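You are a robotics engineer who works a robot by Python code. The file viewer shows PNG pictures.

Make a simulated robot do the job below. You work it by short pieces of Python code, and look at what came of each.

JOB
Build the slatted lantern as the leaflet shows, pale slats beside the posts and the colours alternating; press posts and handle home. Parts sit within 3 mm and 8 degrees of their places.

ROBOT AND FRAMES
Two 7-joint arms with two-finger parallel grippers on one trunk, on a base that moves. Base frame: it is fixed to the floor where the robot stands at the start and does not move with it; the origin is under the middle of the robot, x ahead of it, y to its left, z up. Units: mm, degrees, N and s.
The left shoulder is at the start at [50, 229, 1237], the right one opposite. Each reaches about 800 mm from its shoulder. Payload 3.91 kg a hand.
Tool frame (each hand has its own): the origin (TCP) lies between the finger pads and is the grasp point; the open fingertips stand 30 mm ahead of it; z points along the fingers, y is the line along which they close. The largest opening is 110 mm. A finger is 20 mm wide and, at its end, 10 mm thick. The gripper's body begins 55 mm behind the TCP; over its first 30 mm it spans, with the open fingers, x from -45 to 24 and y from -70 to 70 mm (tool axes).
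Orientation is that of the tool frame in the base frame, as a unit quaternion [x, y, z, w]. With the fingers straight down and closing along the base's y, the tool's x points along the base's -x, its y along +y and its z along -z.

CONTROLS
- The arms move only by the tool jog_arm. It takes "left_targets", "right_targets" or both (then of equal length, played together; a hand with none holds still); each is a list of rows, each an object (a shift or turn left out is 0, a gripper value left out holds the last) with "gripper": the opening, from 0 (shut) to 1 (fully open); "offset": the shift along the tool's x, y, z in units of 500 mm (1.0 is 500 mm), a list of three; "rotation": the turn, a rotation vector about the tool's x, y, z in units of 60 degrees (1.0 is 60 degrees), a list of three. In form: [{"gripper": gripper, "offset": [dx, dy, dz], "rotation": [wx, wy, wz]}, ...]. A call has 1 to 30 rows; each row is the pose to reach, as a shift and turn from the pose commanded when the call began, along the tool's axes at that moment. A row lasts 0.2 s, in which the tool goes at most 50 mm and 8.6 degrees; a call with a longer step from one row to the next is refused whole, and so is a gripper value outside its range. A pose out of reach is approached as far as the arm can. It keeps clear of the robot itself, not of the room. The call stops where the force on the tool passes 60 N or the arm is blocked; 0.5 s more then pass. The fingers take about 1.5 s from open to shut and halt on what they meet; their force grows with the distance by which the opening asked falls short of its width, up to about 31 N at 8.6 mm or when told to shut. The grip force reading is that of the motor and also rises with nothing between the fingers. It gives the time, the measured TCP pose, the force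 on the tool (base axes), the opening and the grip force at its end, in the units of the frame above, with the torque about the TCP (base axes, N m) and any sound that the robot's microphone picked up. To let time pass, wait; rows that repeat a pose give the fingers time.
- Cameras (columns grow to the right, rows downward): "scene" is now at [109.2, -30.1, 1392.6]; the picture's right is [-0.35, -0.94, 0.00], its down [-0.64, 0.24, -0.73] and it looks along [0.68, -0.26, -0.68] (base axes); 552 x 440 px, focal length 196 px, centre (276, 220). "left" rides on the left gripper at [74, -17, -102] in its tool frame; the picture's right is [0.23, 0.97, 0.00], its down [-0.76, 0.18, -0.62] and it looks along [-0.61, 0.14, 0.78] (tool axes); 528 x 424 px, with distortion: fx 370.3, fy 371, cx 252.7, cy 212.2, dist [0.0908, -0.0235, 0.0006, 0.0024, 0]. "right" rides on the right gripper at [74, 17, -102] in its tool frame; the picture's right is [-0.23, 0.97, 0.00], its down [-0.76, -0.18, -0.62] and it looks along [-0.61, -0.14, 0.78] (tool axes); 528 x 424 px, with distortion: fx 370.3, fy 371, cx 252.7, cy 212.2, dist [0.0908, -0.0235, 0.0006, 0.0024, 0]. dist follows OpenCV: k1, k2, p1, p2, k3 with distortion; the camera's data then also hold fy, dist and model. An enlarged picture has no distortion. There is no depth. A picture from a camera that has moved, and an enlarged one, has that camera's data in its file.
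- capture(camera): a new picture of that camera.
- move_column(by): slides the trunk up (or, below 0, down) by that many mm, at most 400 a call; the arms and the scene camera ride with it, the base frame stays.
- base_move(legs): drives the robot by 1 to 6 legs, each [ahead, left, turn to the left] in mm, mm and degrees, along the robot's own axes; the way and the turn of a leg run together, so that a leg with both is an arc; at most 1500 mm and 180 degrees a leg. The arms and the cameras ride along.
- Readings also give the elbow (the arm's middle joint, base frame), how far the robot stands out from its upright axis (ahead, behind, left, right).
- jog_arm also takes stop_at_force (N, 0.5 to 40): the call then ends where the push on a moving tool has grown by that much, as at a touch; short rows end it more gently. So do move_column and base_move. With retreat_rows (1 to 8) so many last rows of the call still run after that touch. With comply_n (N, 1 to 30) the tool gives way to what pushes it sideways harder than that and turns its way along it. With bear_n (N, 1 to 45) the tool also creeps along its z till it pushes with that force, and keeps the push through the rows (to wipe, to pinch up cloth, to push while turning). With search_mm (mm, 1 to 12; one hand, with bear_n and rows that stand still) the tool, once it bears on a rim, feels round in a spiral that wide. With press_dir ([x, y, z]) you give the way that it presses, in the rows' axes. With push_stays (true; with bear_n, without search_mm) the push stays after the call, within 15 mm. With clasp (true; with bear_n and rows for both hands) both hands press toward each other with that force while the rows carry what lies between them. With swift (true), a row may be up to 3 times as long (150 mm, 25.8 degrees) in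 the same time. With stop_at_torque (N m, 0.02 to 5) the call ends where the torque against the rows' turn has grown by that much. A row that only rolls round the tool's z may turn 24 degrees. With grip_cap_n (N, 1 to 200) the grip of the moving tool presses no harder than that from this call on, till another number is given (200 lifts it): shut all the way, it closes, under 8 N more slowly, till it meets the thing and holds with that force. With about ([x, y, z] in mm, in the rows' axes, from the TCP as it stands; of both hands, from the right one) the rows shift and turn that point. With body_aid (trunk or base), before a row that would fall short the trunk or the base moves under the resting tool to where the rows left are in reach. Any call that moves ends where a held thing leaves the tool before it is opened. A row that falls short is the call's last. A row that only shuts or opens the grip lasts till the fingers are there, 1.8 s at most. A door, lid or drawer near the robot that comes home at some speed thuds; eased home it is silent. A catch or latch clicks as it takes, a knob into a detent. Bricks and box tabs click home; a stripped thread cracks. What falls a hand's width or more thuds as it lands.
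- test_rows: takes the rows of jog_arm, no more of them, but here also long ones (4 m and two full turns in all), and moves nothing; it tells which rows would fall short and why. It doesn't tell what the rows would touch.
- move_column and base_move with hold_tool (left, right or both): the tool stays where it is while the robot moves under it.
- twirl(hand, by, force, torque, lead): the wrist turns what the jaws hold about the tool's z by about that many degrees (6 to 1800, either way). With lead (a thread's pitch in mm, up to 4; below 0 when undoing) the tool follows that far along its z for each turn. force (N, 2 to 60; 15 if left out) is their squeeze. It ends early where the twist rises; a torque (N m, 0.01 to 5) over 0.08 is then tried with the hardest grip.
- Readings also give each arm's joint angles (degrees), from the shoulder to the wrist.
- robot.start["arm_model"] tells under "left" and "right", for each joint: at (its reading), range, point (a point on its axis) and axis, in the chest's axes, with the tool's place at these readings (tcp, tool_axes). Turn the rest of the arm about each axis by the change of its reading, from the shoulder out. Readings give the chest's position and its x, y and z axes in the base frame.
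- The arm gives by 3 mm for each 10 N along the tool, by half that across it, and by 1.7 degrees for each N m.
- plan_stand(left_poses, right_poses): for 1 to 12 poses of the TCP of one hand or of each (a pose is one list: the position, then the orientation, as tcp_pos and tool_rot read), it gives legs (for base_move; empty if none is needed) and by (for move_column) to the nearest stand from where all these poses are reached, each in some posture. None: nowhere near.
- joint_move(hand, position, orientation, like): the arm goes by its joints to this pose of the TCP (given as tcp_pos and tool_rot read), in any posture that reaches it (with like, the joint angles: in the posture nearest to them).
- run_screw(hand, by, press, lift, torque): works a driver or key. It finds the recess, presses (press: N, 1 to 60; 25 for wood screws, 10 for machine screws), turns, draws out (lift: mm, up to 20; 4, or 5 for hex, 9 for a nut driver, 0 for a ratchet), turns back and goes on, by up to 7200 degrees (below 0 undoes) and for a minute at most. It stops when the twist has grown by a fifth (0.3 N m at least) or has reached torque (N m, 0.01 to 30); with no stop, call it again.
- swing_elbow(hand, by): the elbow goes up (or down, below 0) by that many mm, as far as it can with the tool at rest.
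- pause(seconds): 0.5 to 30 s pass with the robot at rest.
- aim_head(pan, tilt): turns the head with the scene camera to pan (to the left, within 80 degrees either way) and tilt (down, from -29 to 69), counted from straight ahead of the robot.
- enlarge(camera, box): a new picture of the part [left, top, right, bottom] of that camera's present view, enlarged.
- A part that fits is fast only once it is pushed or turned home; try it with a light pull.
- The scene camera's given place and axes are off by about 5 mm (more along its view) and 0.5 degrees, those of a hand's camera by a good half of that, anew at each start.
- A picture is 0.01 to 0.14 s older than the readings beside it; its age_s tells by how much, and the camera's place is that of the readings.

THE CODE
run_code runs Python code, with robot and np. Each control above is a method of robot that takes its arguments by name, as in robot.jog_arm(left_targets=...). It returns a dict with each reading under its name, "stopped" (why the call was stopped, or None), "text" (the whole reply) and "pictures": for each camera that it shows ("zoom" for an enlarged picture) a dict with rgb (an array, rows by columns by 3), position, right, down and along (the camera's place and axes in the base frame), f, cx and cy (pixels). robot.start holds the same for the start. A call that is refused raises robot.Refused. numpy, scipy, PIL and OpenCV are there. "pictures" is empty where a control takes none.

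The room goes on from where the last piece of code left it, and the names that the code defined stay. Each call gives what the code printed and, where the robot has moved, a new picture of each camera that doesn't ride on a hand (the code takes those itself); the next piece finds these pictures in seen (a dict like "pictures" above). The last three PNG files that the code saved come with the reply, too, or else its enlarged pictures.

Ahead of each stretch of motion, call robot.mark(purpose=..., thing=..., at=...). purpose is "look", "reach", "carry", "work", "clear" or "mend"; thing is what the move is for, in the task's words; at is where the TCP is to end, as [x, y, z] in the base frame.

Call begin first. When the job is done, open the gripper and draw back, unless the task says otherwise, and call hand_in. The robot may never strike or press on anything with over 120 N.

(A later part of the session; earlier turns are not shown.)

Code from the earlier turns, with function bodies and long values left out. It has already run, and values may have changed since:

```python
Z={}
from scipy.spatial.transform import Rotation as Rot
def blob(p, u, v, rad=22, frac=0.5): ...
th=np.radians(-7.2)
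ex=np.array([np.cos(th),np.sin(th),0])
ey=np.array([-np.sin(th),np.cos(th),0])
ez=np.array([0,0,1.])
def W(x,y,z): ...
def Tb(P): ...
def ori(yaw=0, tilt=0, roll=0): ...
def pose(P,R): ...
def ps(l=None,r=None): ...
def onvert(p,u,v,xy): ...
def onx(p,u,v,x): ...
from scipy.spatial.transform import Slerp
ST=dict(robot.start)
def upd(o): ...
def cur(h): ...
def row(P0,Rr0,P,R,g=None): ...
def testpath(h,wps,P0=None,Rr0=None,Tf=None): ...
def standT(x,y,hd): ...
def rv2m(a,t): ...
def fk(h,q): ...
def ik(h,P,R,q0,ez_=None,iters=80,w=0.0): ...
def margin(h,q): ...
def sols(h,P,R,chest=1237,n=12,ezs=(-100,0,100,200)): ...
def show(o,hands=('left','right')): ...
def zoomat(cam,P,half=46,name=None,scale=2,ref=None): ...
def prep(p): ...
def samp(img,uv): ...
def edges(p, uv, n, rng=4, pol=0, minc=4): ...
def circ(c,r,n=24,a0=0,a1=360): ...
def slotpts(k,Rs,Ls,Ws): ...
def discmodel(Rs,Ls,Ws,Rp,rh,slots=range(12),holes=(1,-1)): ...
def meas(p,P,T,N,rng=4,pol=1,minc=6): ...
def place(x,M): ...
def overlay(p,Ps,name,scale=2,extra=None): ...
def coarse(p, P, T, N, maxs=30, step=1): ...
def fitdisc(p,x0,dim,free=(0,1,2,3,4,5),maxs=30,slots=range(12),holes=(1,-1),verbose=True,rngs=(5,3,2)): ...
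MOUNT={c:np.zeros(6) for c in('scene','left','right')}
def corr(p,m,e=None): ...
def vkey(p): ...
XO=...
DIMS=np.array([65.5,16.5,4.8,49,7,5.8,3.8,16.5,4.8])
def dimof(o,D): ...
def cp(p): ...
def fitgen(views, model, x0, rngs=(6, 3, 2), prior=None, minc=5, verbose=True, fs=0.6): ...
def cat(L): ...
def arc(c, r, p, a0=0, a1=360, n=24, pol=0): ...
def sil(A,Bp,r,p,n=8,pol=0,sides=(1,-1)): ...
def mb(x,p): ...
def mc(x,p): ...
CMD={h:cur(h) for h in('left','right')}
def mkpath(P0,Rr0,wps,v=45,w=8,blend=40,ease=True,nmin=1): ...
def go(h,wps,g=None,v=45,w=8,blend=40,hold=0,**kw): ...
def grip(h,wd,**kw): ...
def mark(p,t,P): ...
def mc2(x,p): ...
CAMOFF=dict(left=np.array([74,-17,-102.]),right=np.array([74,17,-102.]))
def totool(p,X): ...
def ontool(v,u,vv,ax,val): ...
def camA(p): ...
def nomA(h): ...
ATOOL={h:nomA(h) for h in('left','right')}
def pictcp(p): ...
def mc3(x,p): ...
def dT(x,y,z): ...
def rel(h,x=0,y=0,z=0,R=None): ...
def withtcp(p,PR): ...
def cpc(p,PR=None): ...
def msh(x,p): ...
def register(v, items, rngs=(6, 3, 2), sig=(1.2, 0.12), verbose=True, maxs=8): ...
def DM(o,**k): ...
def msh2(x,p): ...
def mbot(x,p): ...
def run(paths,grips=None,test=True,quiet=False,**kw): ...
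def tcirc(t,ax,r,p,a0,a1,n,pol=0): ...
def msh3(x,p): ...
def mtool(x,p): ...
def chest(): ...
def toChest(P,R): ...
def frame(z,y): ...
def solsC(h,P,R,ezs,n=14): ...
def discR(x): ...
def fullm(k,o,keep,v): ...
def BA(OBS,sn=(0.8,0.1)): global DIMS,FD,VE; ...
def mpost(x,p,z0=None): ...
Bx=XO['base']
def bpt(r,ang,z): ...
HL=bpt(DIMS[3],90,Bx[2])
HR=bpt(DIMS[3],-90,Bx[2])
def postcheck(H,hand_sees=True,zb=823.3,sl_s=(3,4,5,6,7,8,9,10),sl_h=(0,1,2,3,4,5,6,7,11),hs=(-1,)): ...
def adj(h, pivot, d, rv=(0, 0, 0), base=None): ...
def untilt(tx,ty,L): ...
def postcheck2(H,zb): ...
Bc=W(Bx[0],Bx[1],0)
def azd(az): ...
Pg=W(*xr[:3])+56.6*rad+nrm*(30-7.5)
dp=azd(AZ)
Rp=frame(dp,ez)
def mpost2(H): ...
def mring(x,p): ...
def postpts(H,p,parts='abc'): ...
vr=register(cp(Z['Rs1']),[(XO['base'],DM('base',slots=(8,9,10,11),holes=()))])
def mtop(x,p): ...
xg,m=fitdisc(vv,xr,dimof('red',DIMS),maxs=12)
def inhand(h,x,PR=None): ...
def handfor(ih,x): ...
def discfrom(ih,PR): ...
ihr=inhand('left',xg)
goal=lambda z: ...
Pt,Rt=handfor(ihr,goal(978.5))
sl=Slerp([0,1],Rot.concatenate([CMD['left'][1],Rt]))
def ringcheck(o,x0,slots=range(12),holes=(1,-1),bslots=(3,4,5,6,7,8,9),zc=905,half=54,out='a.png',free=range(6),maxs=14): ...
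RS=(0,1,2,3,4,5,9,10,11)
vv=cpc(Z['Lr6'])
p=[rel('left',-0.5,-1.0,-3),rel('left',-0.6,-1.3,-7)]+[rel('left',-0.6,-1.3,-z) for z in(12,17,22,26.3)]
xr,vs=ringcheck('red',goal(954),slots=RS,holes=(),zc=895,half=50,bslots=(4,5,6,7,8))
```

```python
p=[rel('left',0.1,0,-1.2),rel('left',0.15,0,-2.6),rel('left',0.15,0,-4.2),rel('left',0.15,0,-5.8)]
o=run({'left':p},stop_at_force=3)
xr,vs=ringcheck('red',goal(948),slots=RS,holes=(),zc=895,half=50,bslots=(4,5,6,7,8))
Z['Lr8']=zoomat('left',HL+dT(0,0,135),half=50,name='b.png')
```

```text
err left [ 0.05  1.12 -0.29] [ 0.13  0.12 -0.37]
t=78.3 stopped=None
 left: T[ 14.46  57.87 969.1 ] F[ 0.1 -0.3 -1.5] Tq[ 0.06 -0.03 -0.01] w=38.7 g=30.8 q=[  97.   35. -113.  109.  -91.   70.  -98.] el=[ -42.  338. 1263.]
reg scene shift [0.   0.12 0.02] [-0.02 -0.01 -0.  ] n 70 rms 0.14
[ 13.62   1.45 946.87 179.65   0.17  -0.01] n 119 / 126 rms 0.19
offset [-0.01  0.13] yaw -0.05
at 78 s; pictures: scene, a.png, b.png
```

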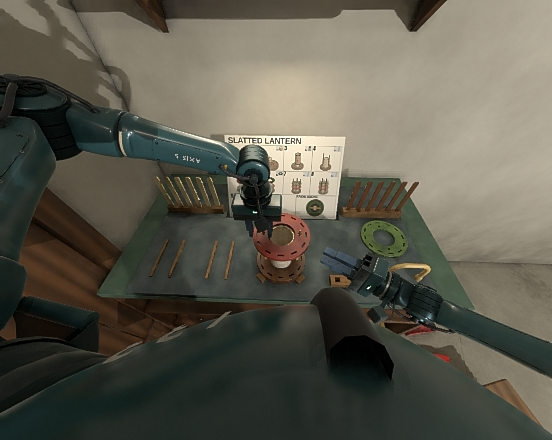

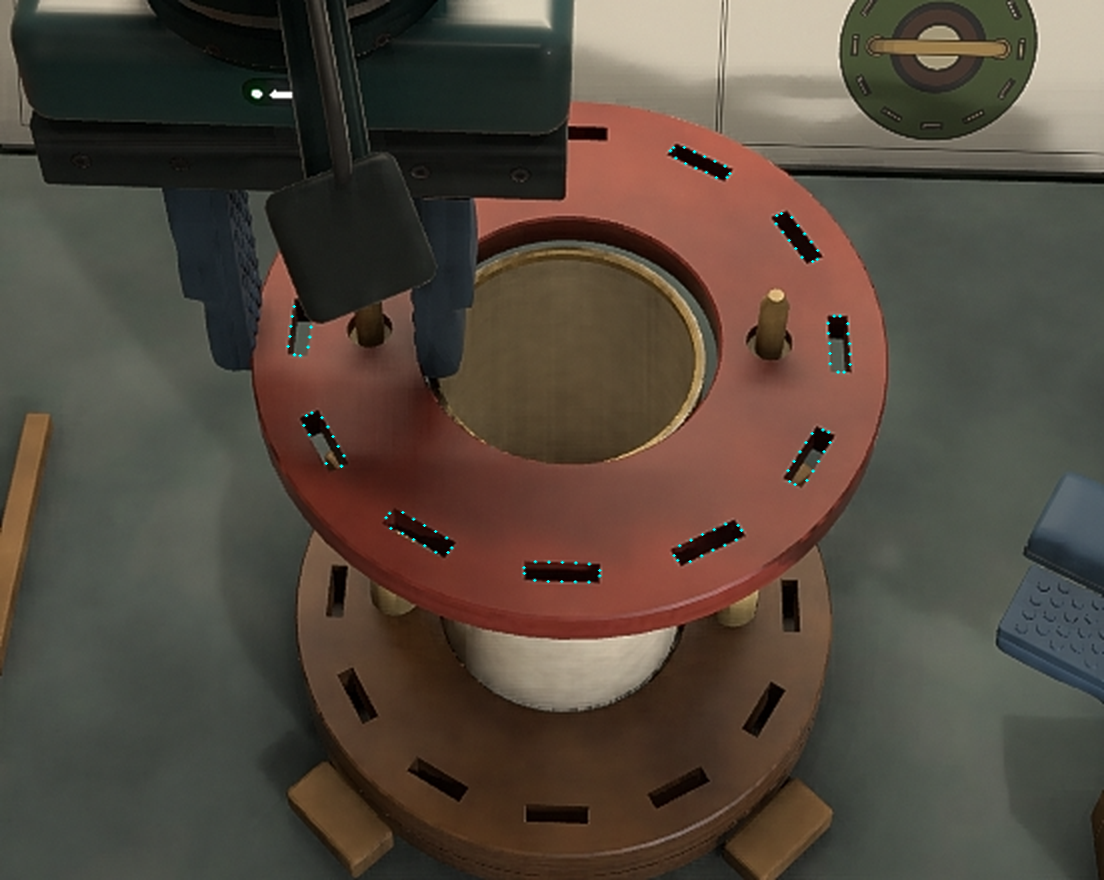

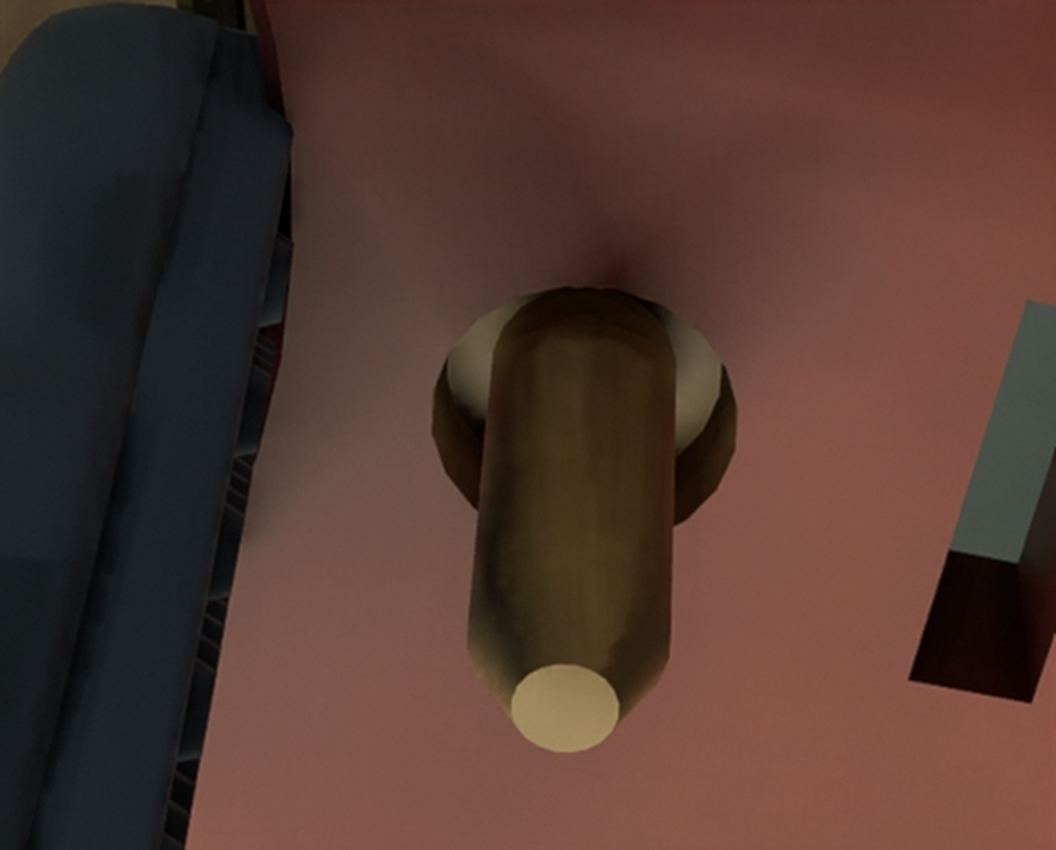

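```python
def truetcp(v):
    # TCP pose implied by a registered, corrected hand picture
    h=v['cam']; m=MOUNT[h]; A=camA(v)@Rot.from_rotvec(np.radians(m[3:])).as_matrix().T; pos=v['position']-A@m[:3]
    R=Rot.from_matrix(A@ATOOL[h].T); return pos-R.apply(CAMOFF[h]),R
Pt_,Rt_=truetcp(vr); e=Pt_-CMD['right'][0]; print(e@ex,e@ey,e[2],(Rt_*CMD['right'][1].inv()).as_rotvec(degrees=True))
Ppin=Bc-81*dp+ez*(942.8-0.7*e[2])-0.5*(e-ez*e[2])
mark('reach','red ring',Ppin)
o=go('right',[(Ppin-45*dp,Rp,25),(Ppin,Rp,18)],g=28,blend=10)
Z['Rr9']=zoomat('right',Ppin+20*dp,half=130,name='c.png'); Z['Sr9']=zoomat('scene',W(0,-20,900),half=50,name='a.png')
vv=cpc(Z['Rr9'])
def mrim(x,p):
    c=W(Bx[0],Bx[1],0); return cat([arc(c+ez*(x[0]-0.6),77.4,p,-38,5,14),arc(c+ez*(x[0]-x[1]+0.6),77.4,p,-38,5,14)])
x=fitgen([vv],mrim,[946.9,8.2],rngs=(20,6,2)); overlay(vv,[mrim(x,vv)[0]],'b.png'); print(Tb(Ppin))
```

```text
0.031989934337847005 0.7371971581164 1.712126524540622 [-0.11  0.17  0.22]
 err right [ 0.89  0.5  -0.2 ] [ 0.18  0.03 -0.  ]
t=79.7 stopped=None
 right: T[-25.99 -68.7  941.4 ] F[-0.6 -0.7 -0.2] Tq[ 0.01 -0.02  0.01] w=27.8 g=0.1 q=[  39.   44.  -85.  102. -147.  -21.  -78.] el=[-289. -451. 1056.]
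[949.74  13.88] sd [0.05 0.06] n 9 inl 9 med 0.11
[-26.89 -69.2  941.6 ]
at 80 s; pictures: scene, c.png, a.png, b.png
```

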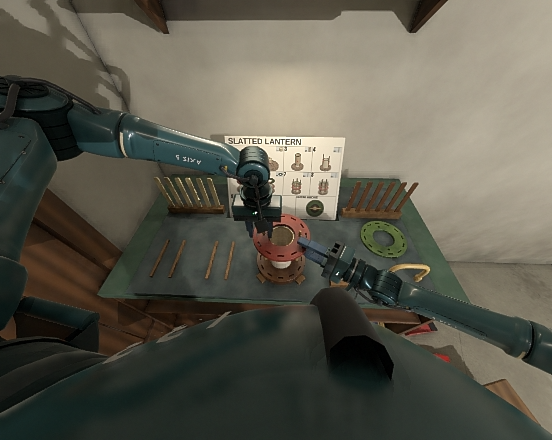

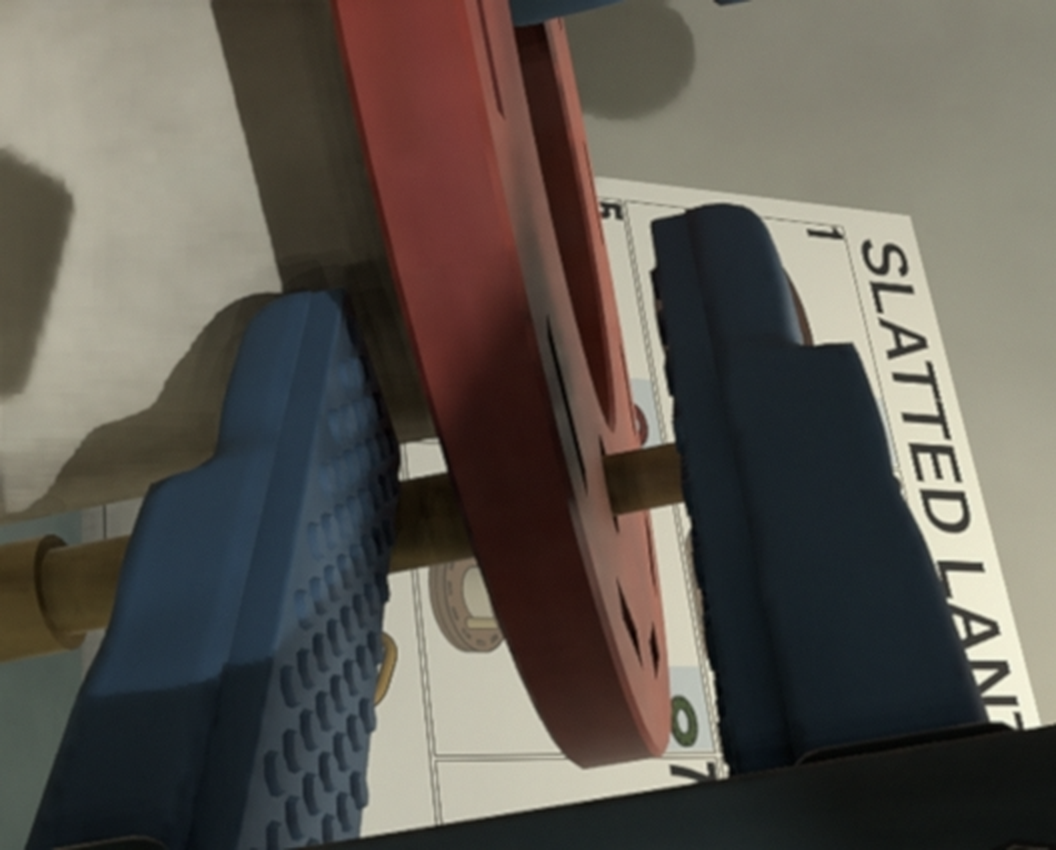

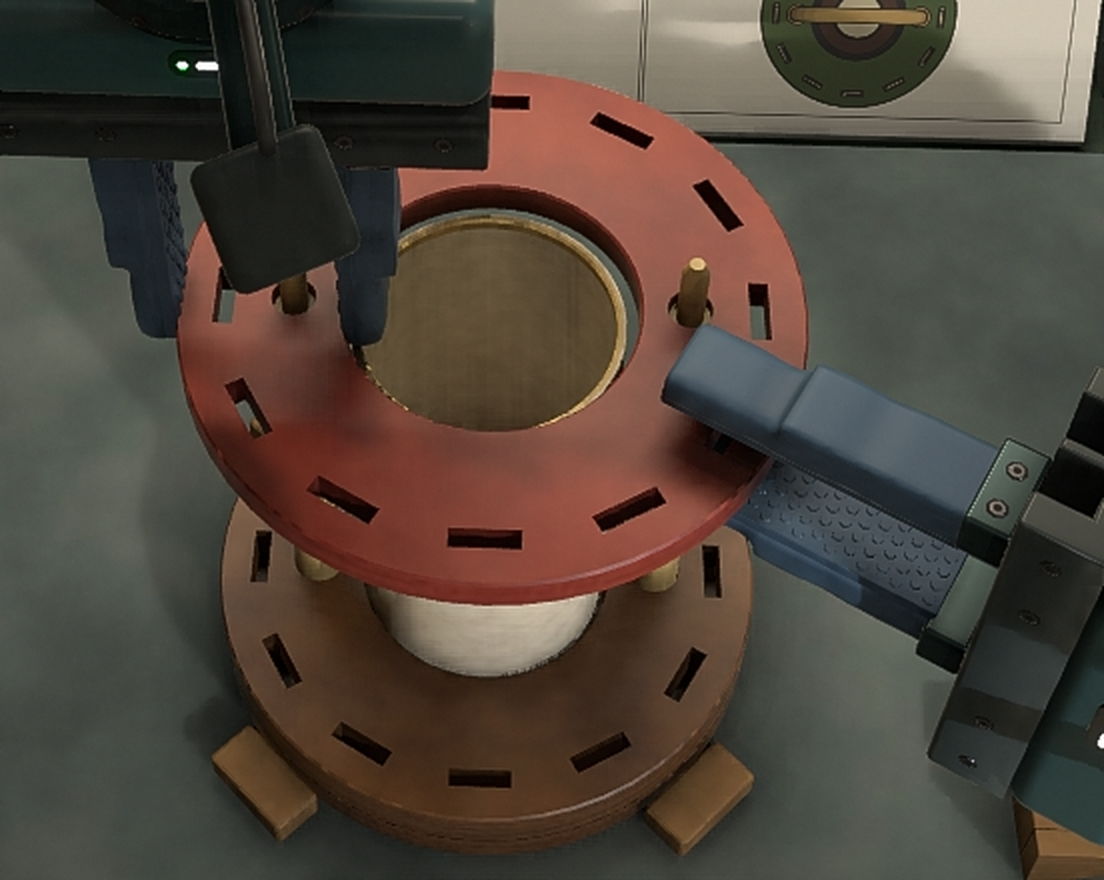

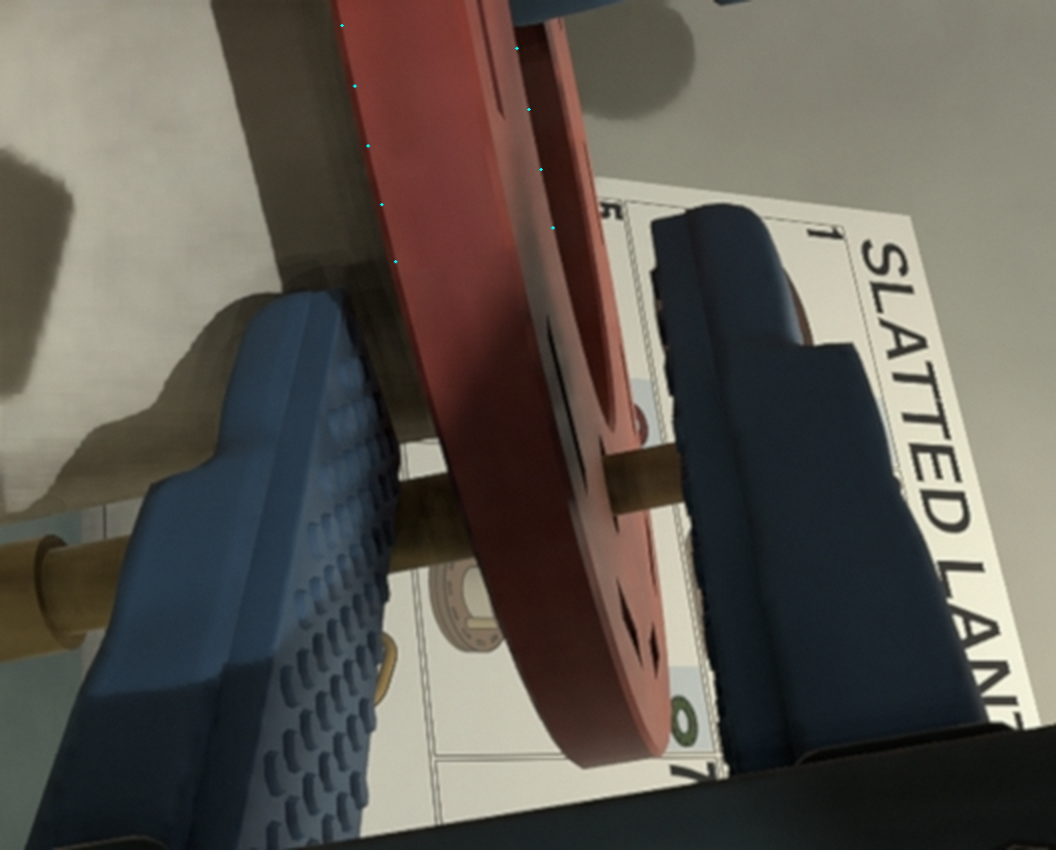

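```python
o=run({'right':[rel('right',0,0,-0.5)]},quiet=True) if 0 else None
t=rel('right',0,0,-0.5)
o=run({'right':[t]*4},{'right':0},test=False,grip_cap_n=25)
print(ST['left_contact_force'],ST['right_gripper_width'],ST['right_grasp_force'])
if ST['right_grasp_force']<15: o=grip('right',0)
xr,vs=ringcheck('red',goal(947),slots=(0,1,3,4,5,9,10,11),holes=(),zc=895,half=50,bslots=(4,5,6,7,8))
Z['Rr10']=zoomat('right',Ppin+20*dp,half=130,name='c.png')
```

```text
err right [1.36 0.76 0.4 ] [ 0.05 -0.1   0.02]
t=81.3 stopped=None
 right: T[-25.52 -68.44 941.5 ] F[-0.4  0.  -1. ] Tq[0.02 0.   0.  ] w=9.7 g=24.8 q=[  40.   44.  -86.  102. -144.  -21.  -80.] el=[-285. -452. 1058.]
 left_mean force: [-0.03, 0.29, -0.43]
 right_mean force: [0.04, 0.12, -0.02]
[0.4, -0.2, -0.1] 9.7 24.8
reg scene shift [-0.01  0.19  0.12] [-0.02 -0.    0.01] n 70 rms 0.13
[ 13.65   1.39 947.24 179.65   0.06   0.01] n 106 / 112 rms 0.22
offset [0.02 0.07] yaw -0.06
at 81 s; pictures: scene, a.png, c.png
```

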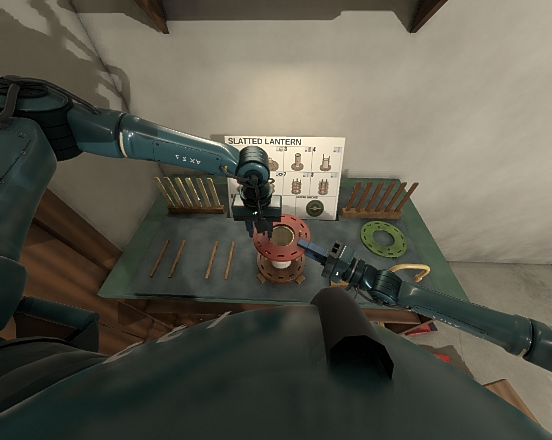

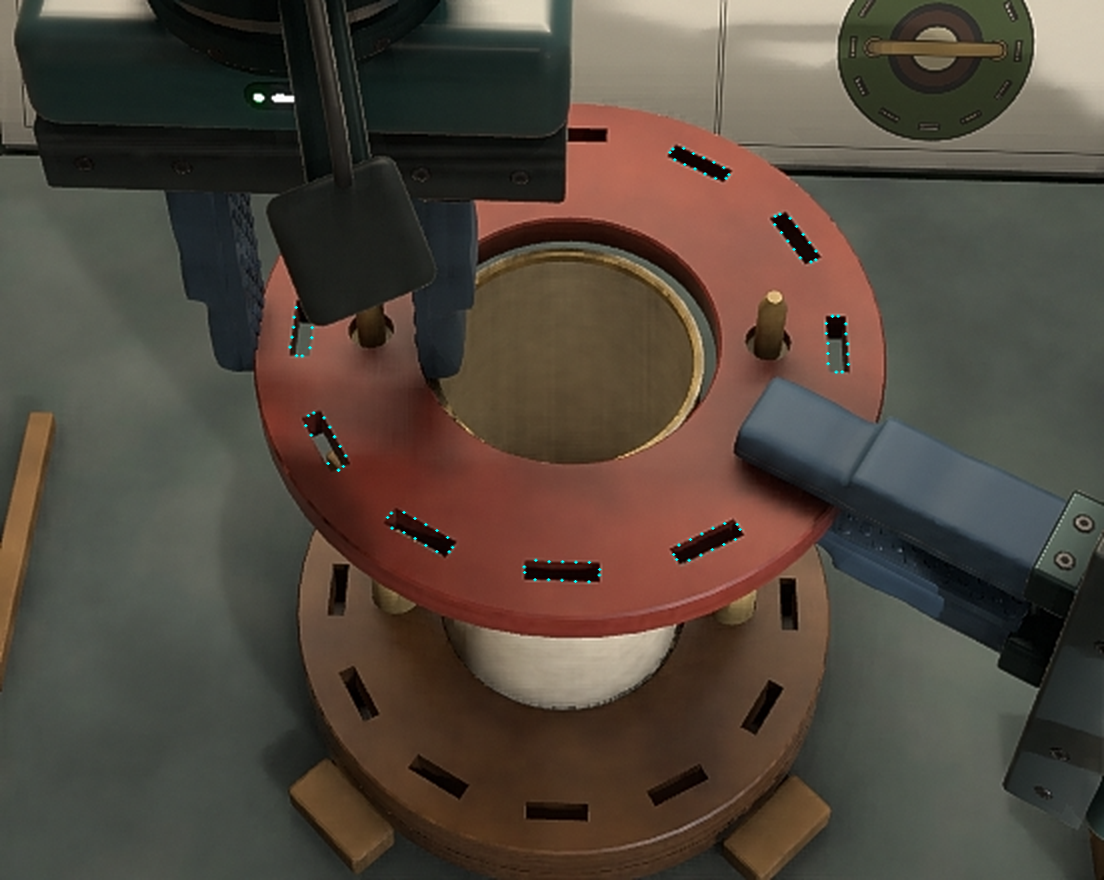

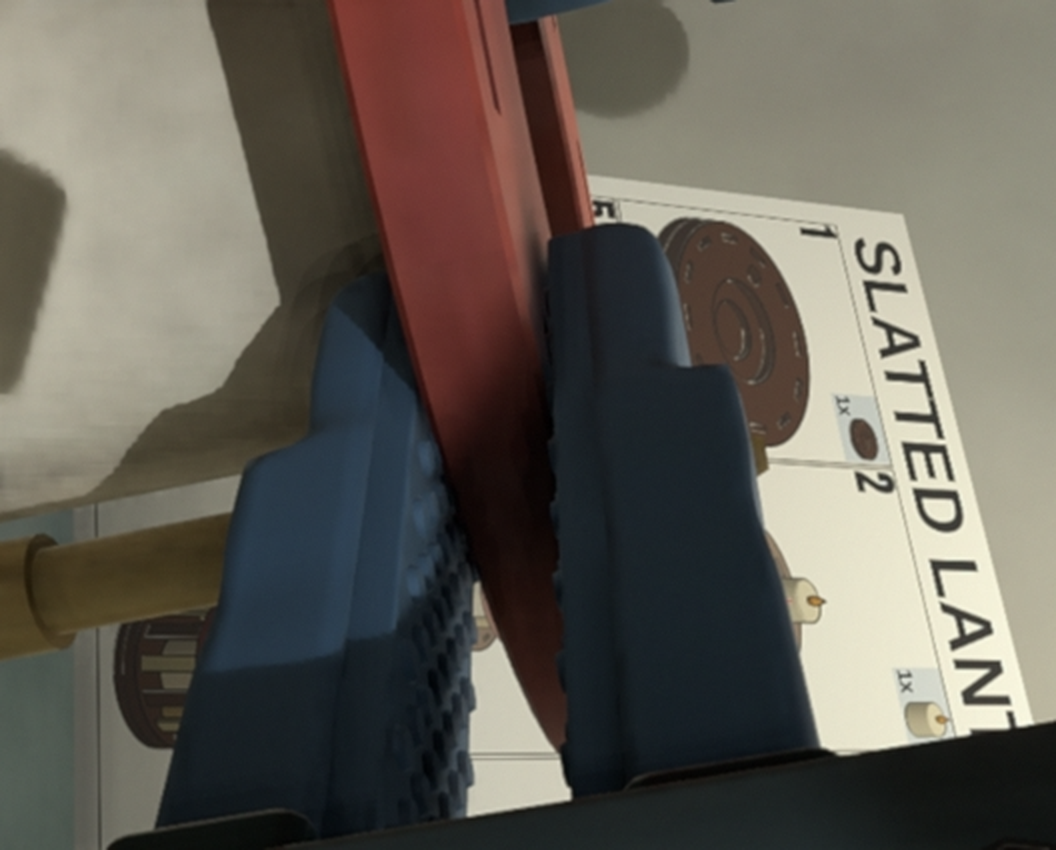

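```python
print(testpath('left',[(CMD['left'][0]+dT(0,0,50),CMD['left'][1]),(W(226,250,1030),ori(90)),(W(226,250,978),ori(90)),(W(226,435,1030),ori(90)),(W(226,435,978),ori(90)),(W(226,435,1020),ori(90)),(W(70,34,1140),ori(120)),(W(70,34,985),ori(120)),(W(14,-65,1140),ori(0)),(W(14,-65,985),ori(0)),(W(-43,-32,1140),ori(120)),(W(-43,-32,985),ori(120))],*CMD['left']))
mark('clear','red ring',W(226,250,1025))
o=grip('left',52,quiet=True)
P0=CMD['left'][0]
o=go('left',[(P0+dT(0,0,52),CMD['left'][1],28),(W(200,240,1045),ori(80)),(W(226,250,1025),ori(90),25)],g=None,blend=20) if 0 else None
p=mkpath(*CMD['left'],[(P0+dT(0,0,55),CMD['left'][1],28),(W(200,240,1045),ori(80)),(W(226,250,1025),ori(90),25)],blend=20)
o=run({'left':p},{'left':[52,52,52,52,22]})
mark('carry','red ring',CMD['right'][0]+dT(0,0,-55))
p=[rel('right',0,0,-z) for z in list(np.arange(3,60,5))+[60]]
o=run({'right':p},stop_at_force=5)
xr,vs=ringcheck('red',goal(892),slots=(0,1,2,3,9,10,11),holes=(),zc=870,half=50,bslots=(5,6,7))
Z['Rr11']=zoomat('right',CMD['right'][0]+20*dp,half=200,name='c.png')
```

```text
every row is in reach
 err left [ 0.59 -0.33  0.8 ] [ 0.01  0.16 -0.18]
t=85.4 stopped=None
 left: T[ 226.59  249.67 1025.8 ] F[-0.5 -0.1 -0.6] Tq[ 0.    0.03 -0.03] w=21.8 g=0.1 q=[  98.   39. -113.   57.  -75.   79.  -65.] el=[ -51.  358. 1267.]
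t=88.7 stopped=stopped in row 13 (right hand): the force on the tool changed by as much as was asked; the commanded pose now lies on the row's line, as far along as the tool got
 right: T[-26.93 -68.51 884.9 ] F[ 0.6 -0.6  1.9] Tq[-0.01 -0.06 -0.09] w=9.7 g=25.3 q=[  39.   39.  -91.   92. -144.  -29.  -82.] el=[-279. -435. 1042.]
reg scene shift [ 0.36  0.1  -0.51] [ 0.   -0.04 -0.14] n 41 rms 0.15
[ 13.21   1.94 891.05 179.66  -0.09  -0.15] n 84 / 98 rms 0.23
offset [-0.42  0.62] yaw -0.04
at 89 s; pictures: scene, a.png, c.png
```

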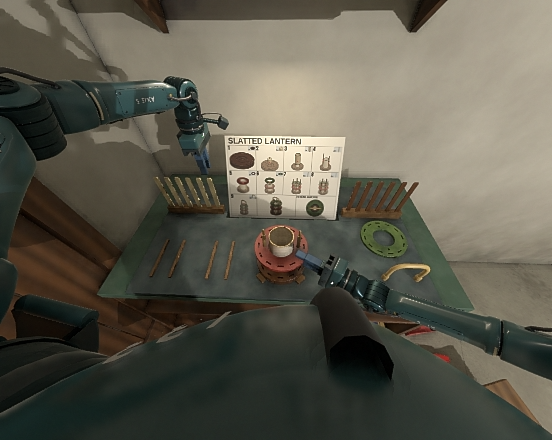

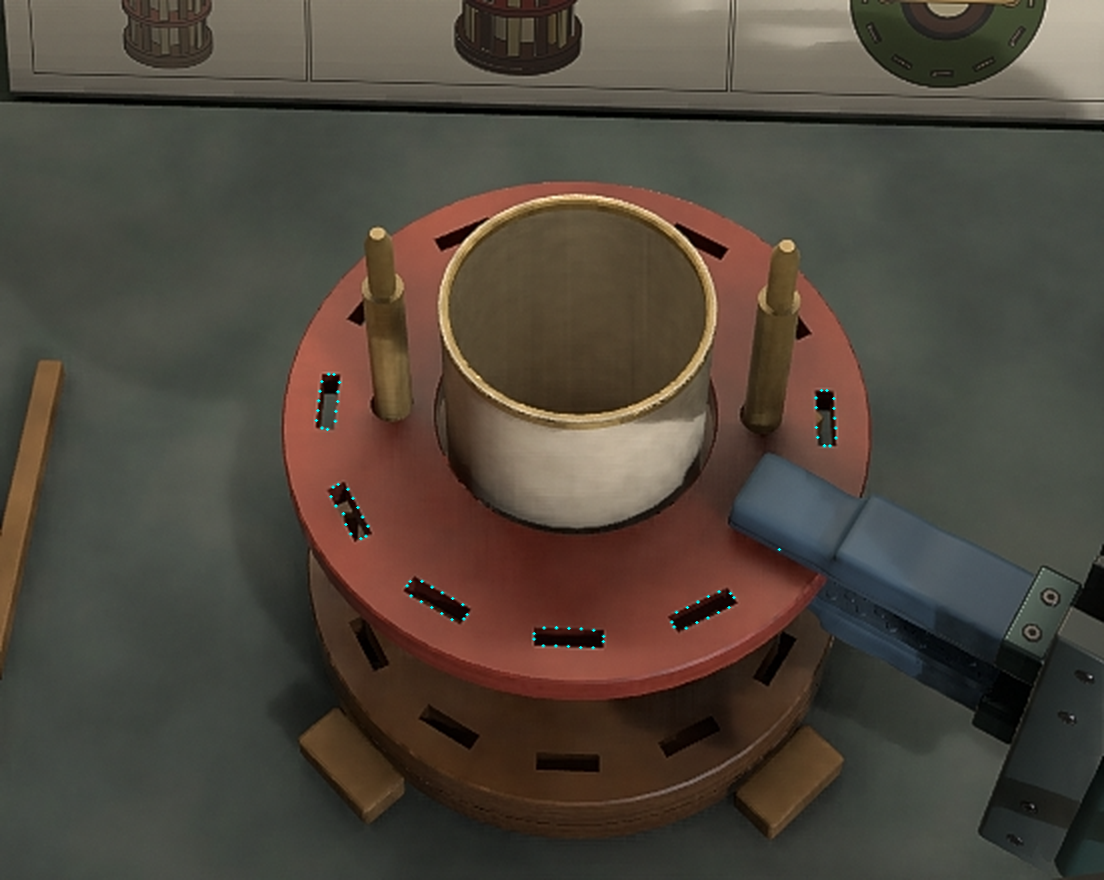

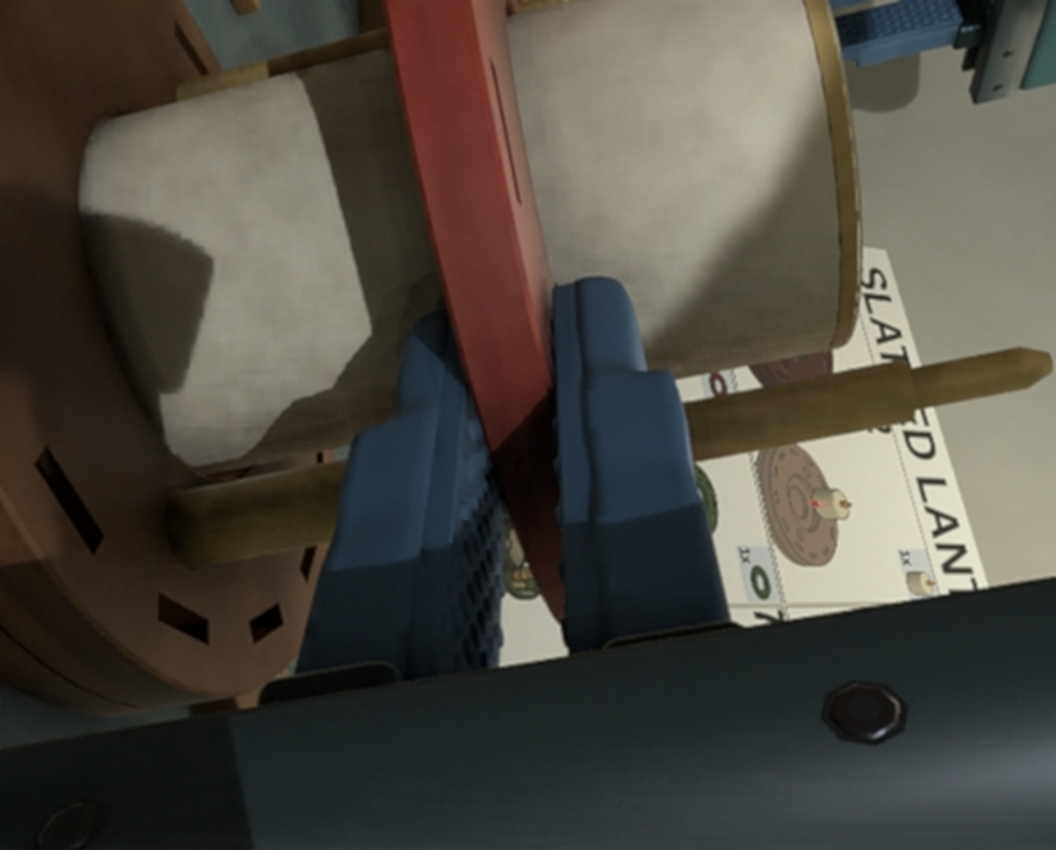

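```python
mark('clear','red ring',CMD['right'][0]-45*dp)
t=rel('right',0,0,0.4)
o=run({'right':[t]*2},{'right':22},quiet=True,test=False)
xg=XO['green']; Rr=discR(xg); rad=Rr.apply([0,-1,0]); Rgg=frame(-ez,-rad); Pgg=W(*xg[:3])+57*rad+ez*(30-7.5); print(Tb(Pgg),(Rgg*ori(-90).inv()).as_rotvec(degrees=True))
mark('reach','green ring',Pgg)
P0=CMD['right'][0]; sl=Slerp([0,1],Rot.concatenate([Rp,Rgg]))
p=mkpath(*CMD['right'],[(P0-52*dp,Rp,22),(W(-45,-185,975),sl(0.5)),(Pgg+dT(0,0,95),Rgg),(Pgg+dT(0,0,55),Rgg,25)],blend=14)
o=run({'right':p},{'right':[22]*5+[62]},grip_cap_n=200)
Z['Rg3']=zoomat('right',W(110,-361,804),half=230,name='a.png'); vv=cpc(Z['Rg3']); x,m=fitdisc(vv,xg,dimof('green',DIMS),maxs=12)
xr,vs=ringcheck('red',goal(891.5),slots=(0,1,2,3,9,10,11),holes=(),zc=870,half=46,bslots=(5,6,7),out='b.png')
```

```text
[  58.32 -363.79  826.14] [0.   0.   2.42]
 err right [ 2.58 -0.15 -1.24] [ 0.07 -0.25 -0.01]
t=93.5 stopped=None
 right: T[  60.89 -363.94  879.9 ] F[ 0.2 -0.3 -0.6] Tq[0.01 0.03 0.  ] w=61.9 g=0.1 q=[  55.   39.  -63.   74. -116.   85.  -73.] el=[-226. -445. 1101.]
[ 114.7  -361.16  803.64  -87.36   -0.23    0.11] n 133 / 208 rms 0.2
reg scene shift [ 0.27  0.18 -0.27] [ 0.   -0.03 -0.12] n 41 rms 0.17
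[ 13.18   1.9  891.3  179.59  -0.08  -0.08] n 98 / 98 rms 0.15
offset [-0.45  0.58] yaw -0.11
at 93 s; pictures: scene, a.png, b.png
```

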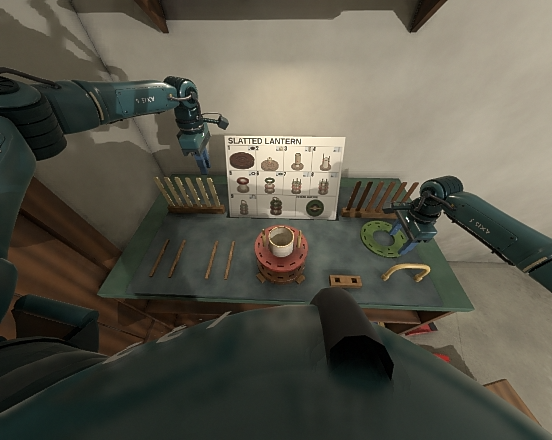

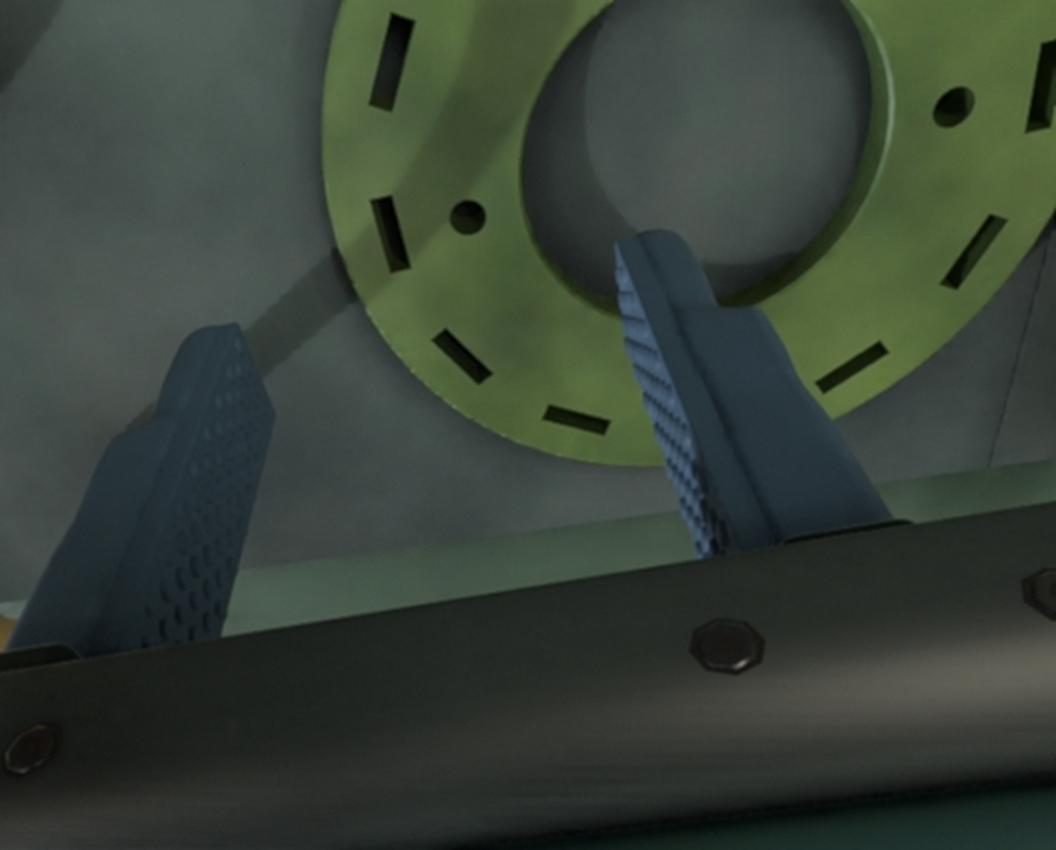

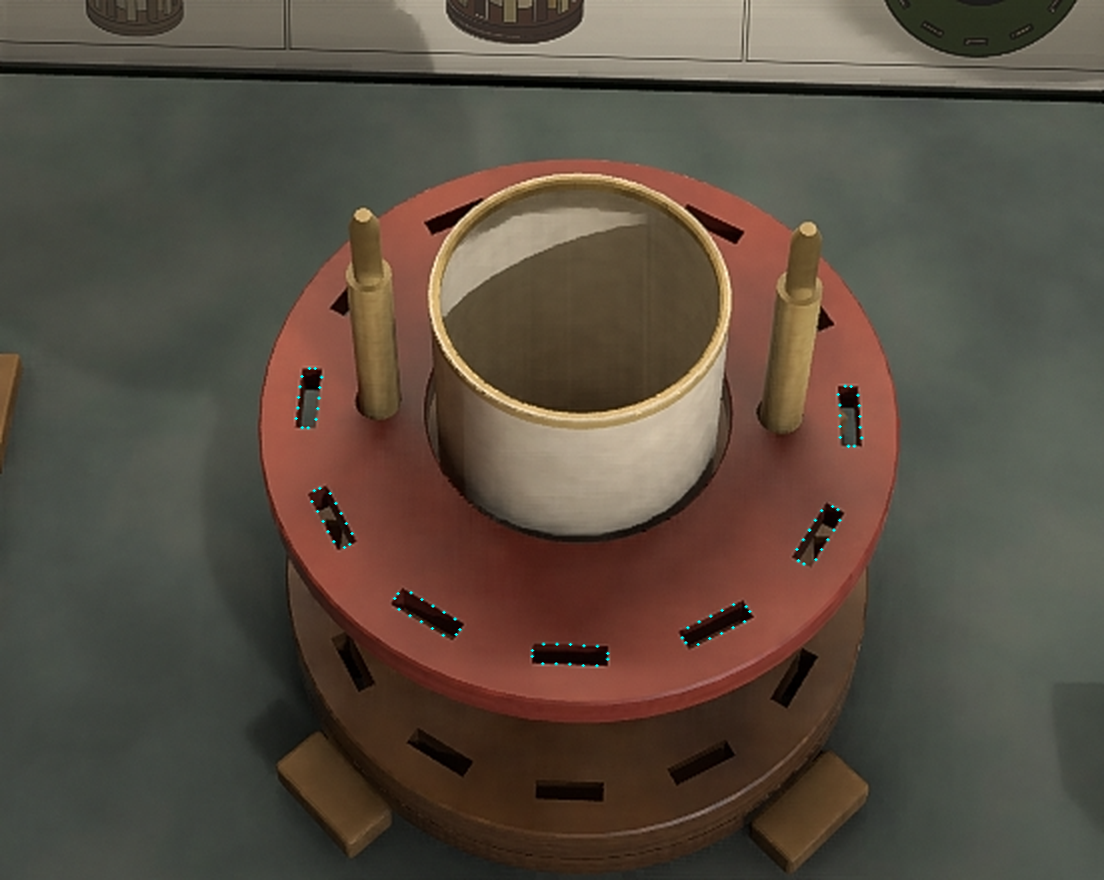

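```python
XRED=xr.copy()
Rr=discR(np.r_[x[:4],0,0]); rad=Rr.apply([0,-1,0]); Rgg=frame(-ez,-rad); Pgg=W(x[0],x[1],803.6)+57*rad+ez*(30-7.0)
o=go('right',[(Pgg,Rgg)],v=22,g=56)
Z['Rg4']=zoomat('right',W(100,-361,804),half=230,name='a.png'); vv=cpc(Z['Rg4']); x,m=fitdisc(vv,x,dimof('green',DIMS),maxs=12); print(inhand('right',x)[0])
```

```text
err right [-1.38  1.29  0.5 ] [ 0.23 -0.25 -0.22]
t=94.5 stopped=None
 right: T[  56.38 -362.49  827.1 ] F[ 0.4  0.4 -0.7] Tq[ 0.01 -0.01  0.02] w=55.8 g=0.0 q=[  52.   36.  -65.   67. -118.   79.  -75.] el=[-228. -438. 1086.]
[ 116.94 -361.21  803.    -87.16   -0.23    0.05] n 80 / 208 rms 0.32
[-0.16 59.24 23.6 ]
at 95 s; pictures: scene, a.png
```

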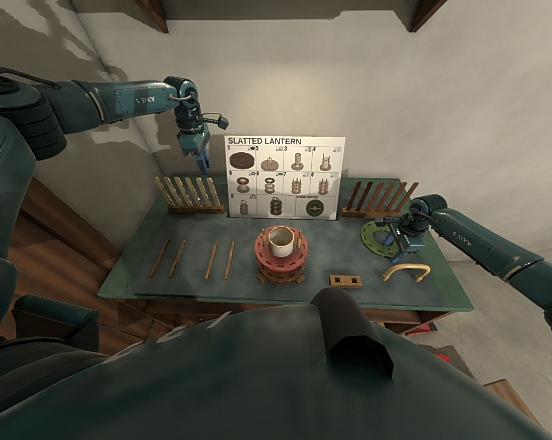

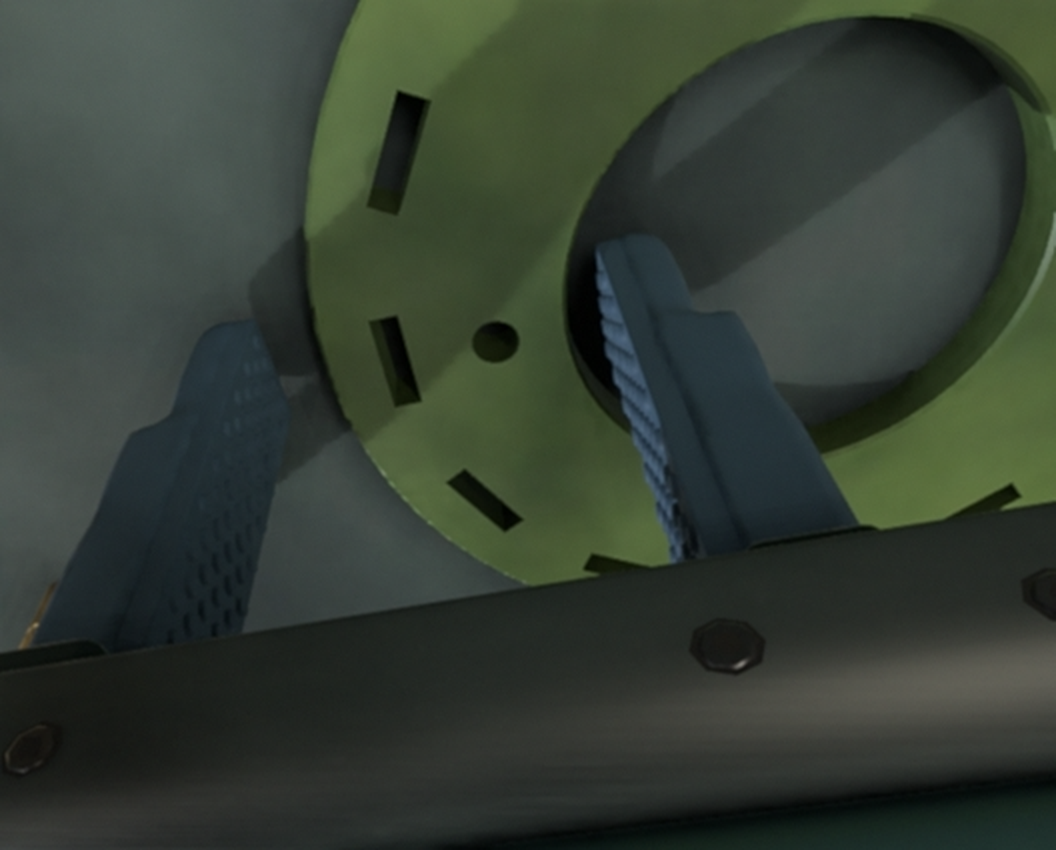

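```python
o=grip('right',0,quiet=True); print(ST['right_gripper_width'])
assert 35<ST['right_gripper_width']<44
Z['Rg5']=zoomat('right',W(100,-361,804),half=230); vv=cpc(Z['Rg5']); xg,m=fitdisc(vv,x,dimof('green',DIMS),maxs=14)
ihg=inhand('right',xg); print(ihg[0])
goalg=lambda z:np.array([Bx[0],Bx[1],z,Bx[3],0,0])
Pt,Rt=handfor(ihg,goalg(979)); print(Tb(Pt),(Rt*ori(0).inv()).as_rotvec(degrees=True))
mark('carry','green ring',Pt+dT(0,0,-25))
sl=Slerp([0,1],Rot.concatenate([CMD['right'][1],Rt]))
o=go('right',[(Pgg+dT(-2,0,55),sl(0.0),25),(W(40,-270,1015),sl(0.5)),(Pt+dT(0,0,18),Rt),(Pt,Rt,12)],blend=25)
GS=(2,3,4,5,6,7,8,9)
xg,vs=ringcheck('green',goalg(979),slots=GS,bslots=(5,6,7))
```

```text
39.0
[ 114.39 -359.83  802.47  -86.58   -0.25    0.08] n 77 / 208 rms 0.14
[ 1.34 56.75 24.13]
[  14.    -55.49 1003.04] [ 0.13  0.23 -1.08]
 err right [ 1.22  1.17 -1.54] [-0.01 -0.24  0.02]
t=99.3 stopped=None
 right: T[  15.23  -54.32 1001.5 ] F[ 0.5  0.4 -0.8] Tq[-0.05  0.01  0.03] w=39.0 g=30.4 q=[  72.   11.  -77.   90. -107.   99. -112.] el=[-120. -319. 1151.]
reg scene shift [ 0.24  0.12 -0.18] [ 0.   -0.03 -0.08] n 42 rms 0.13
[ 15.6    2.85 978.5   -0.47  -0.18  -0.23] n 149 / 152 rms 0.19
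offset [1.97 1.53] yaw -0.17
at 99 s; pictures: scene, a.png
```

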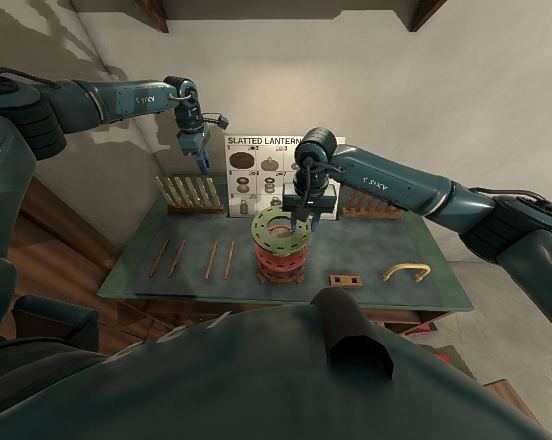

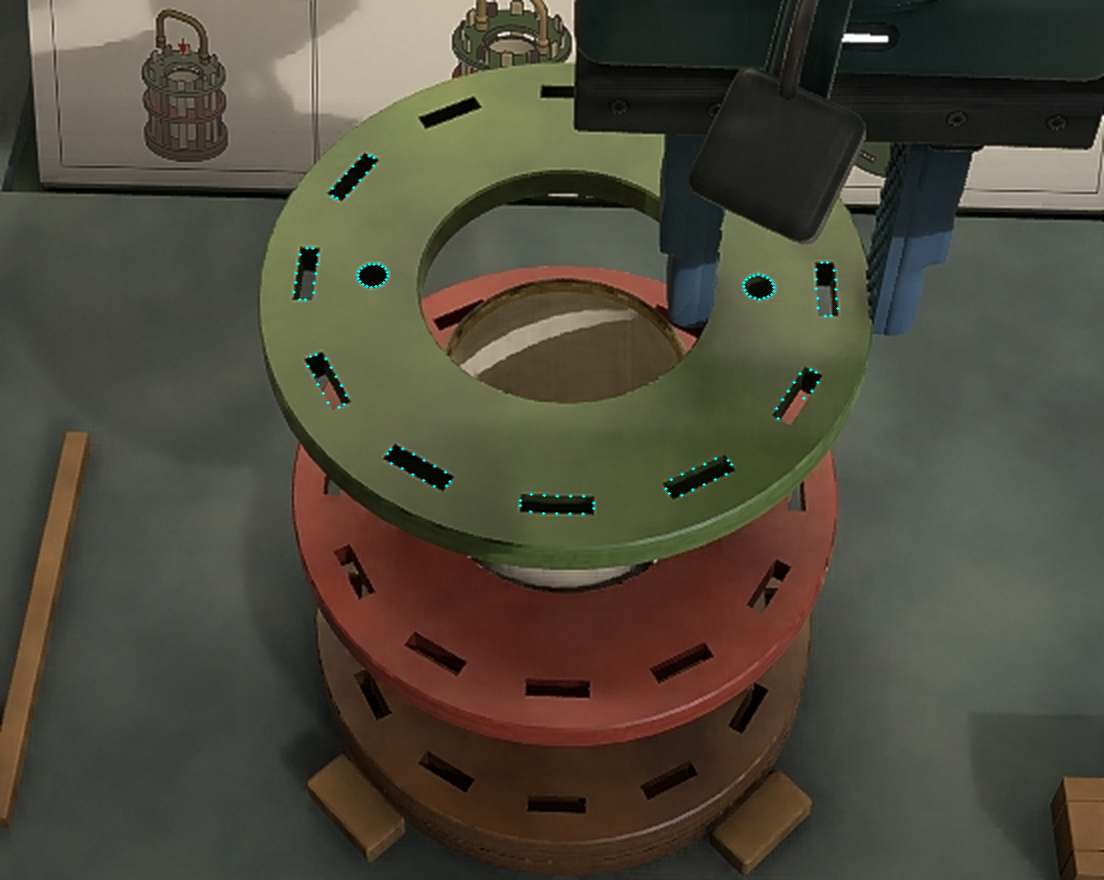

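```python
t=adj('right',W(*xg[:3]),(-1.9,-1.5,0),(0.15,0.2,0.17))
p=[(t[0]+dT(0,0,z),t[1]) for z in(0.5,-0.5,-1.5,-2.3)]
o=run({'right':p})
xg,vs=ringcheck('green',goalg(976.3),slots=GS,bslots=(5,6,7))
```

```text
err right [-0.17  1.24 -0.79] [-0.16 -0.07 -0.04]
t=100.4 stopped=None
 right: T[ 12.19 -55.81 999.8 ] F[-0.2  0.2 -1.2] Tq[-0.08 -0.02  0.01] w=39.0 g=30.2 q=[  72.   11.  -77.   91. -107.   99. -112.] el=[-122. -320. 1150.]
reg scene shift [ 0.16  0.13 -0.07] [ 0.   -0.02 -0.07] n 42 rms 0.15
[ 12.87   1.1  975.14  -0.47  -0.25   0.27] n 148 / 152 rms 0.15
offset [-0.75 -0.22] yaw -0.17
at 100 s; pictures: scene, a.png
```

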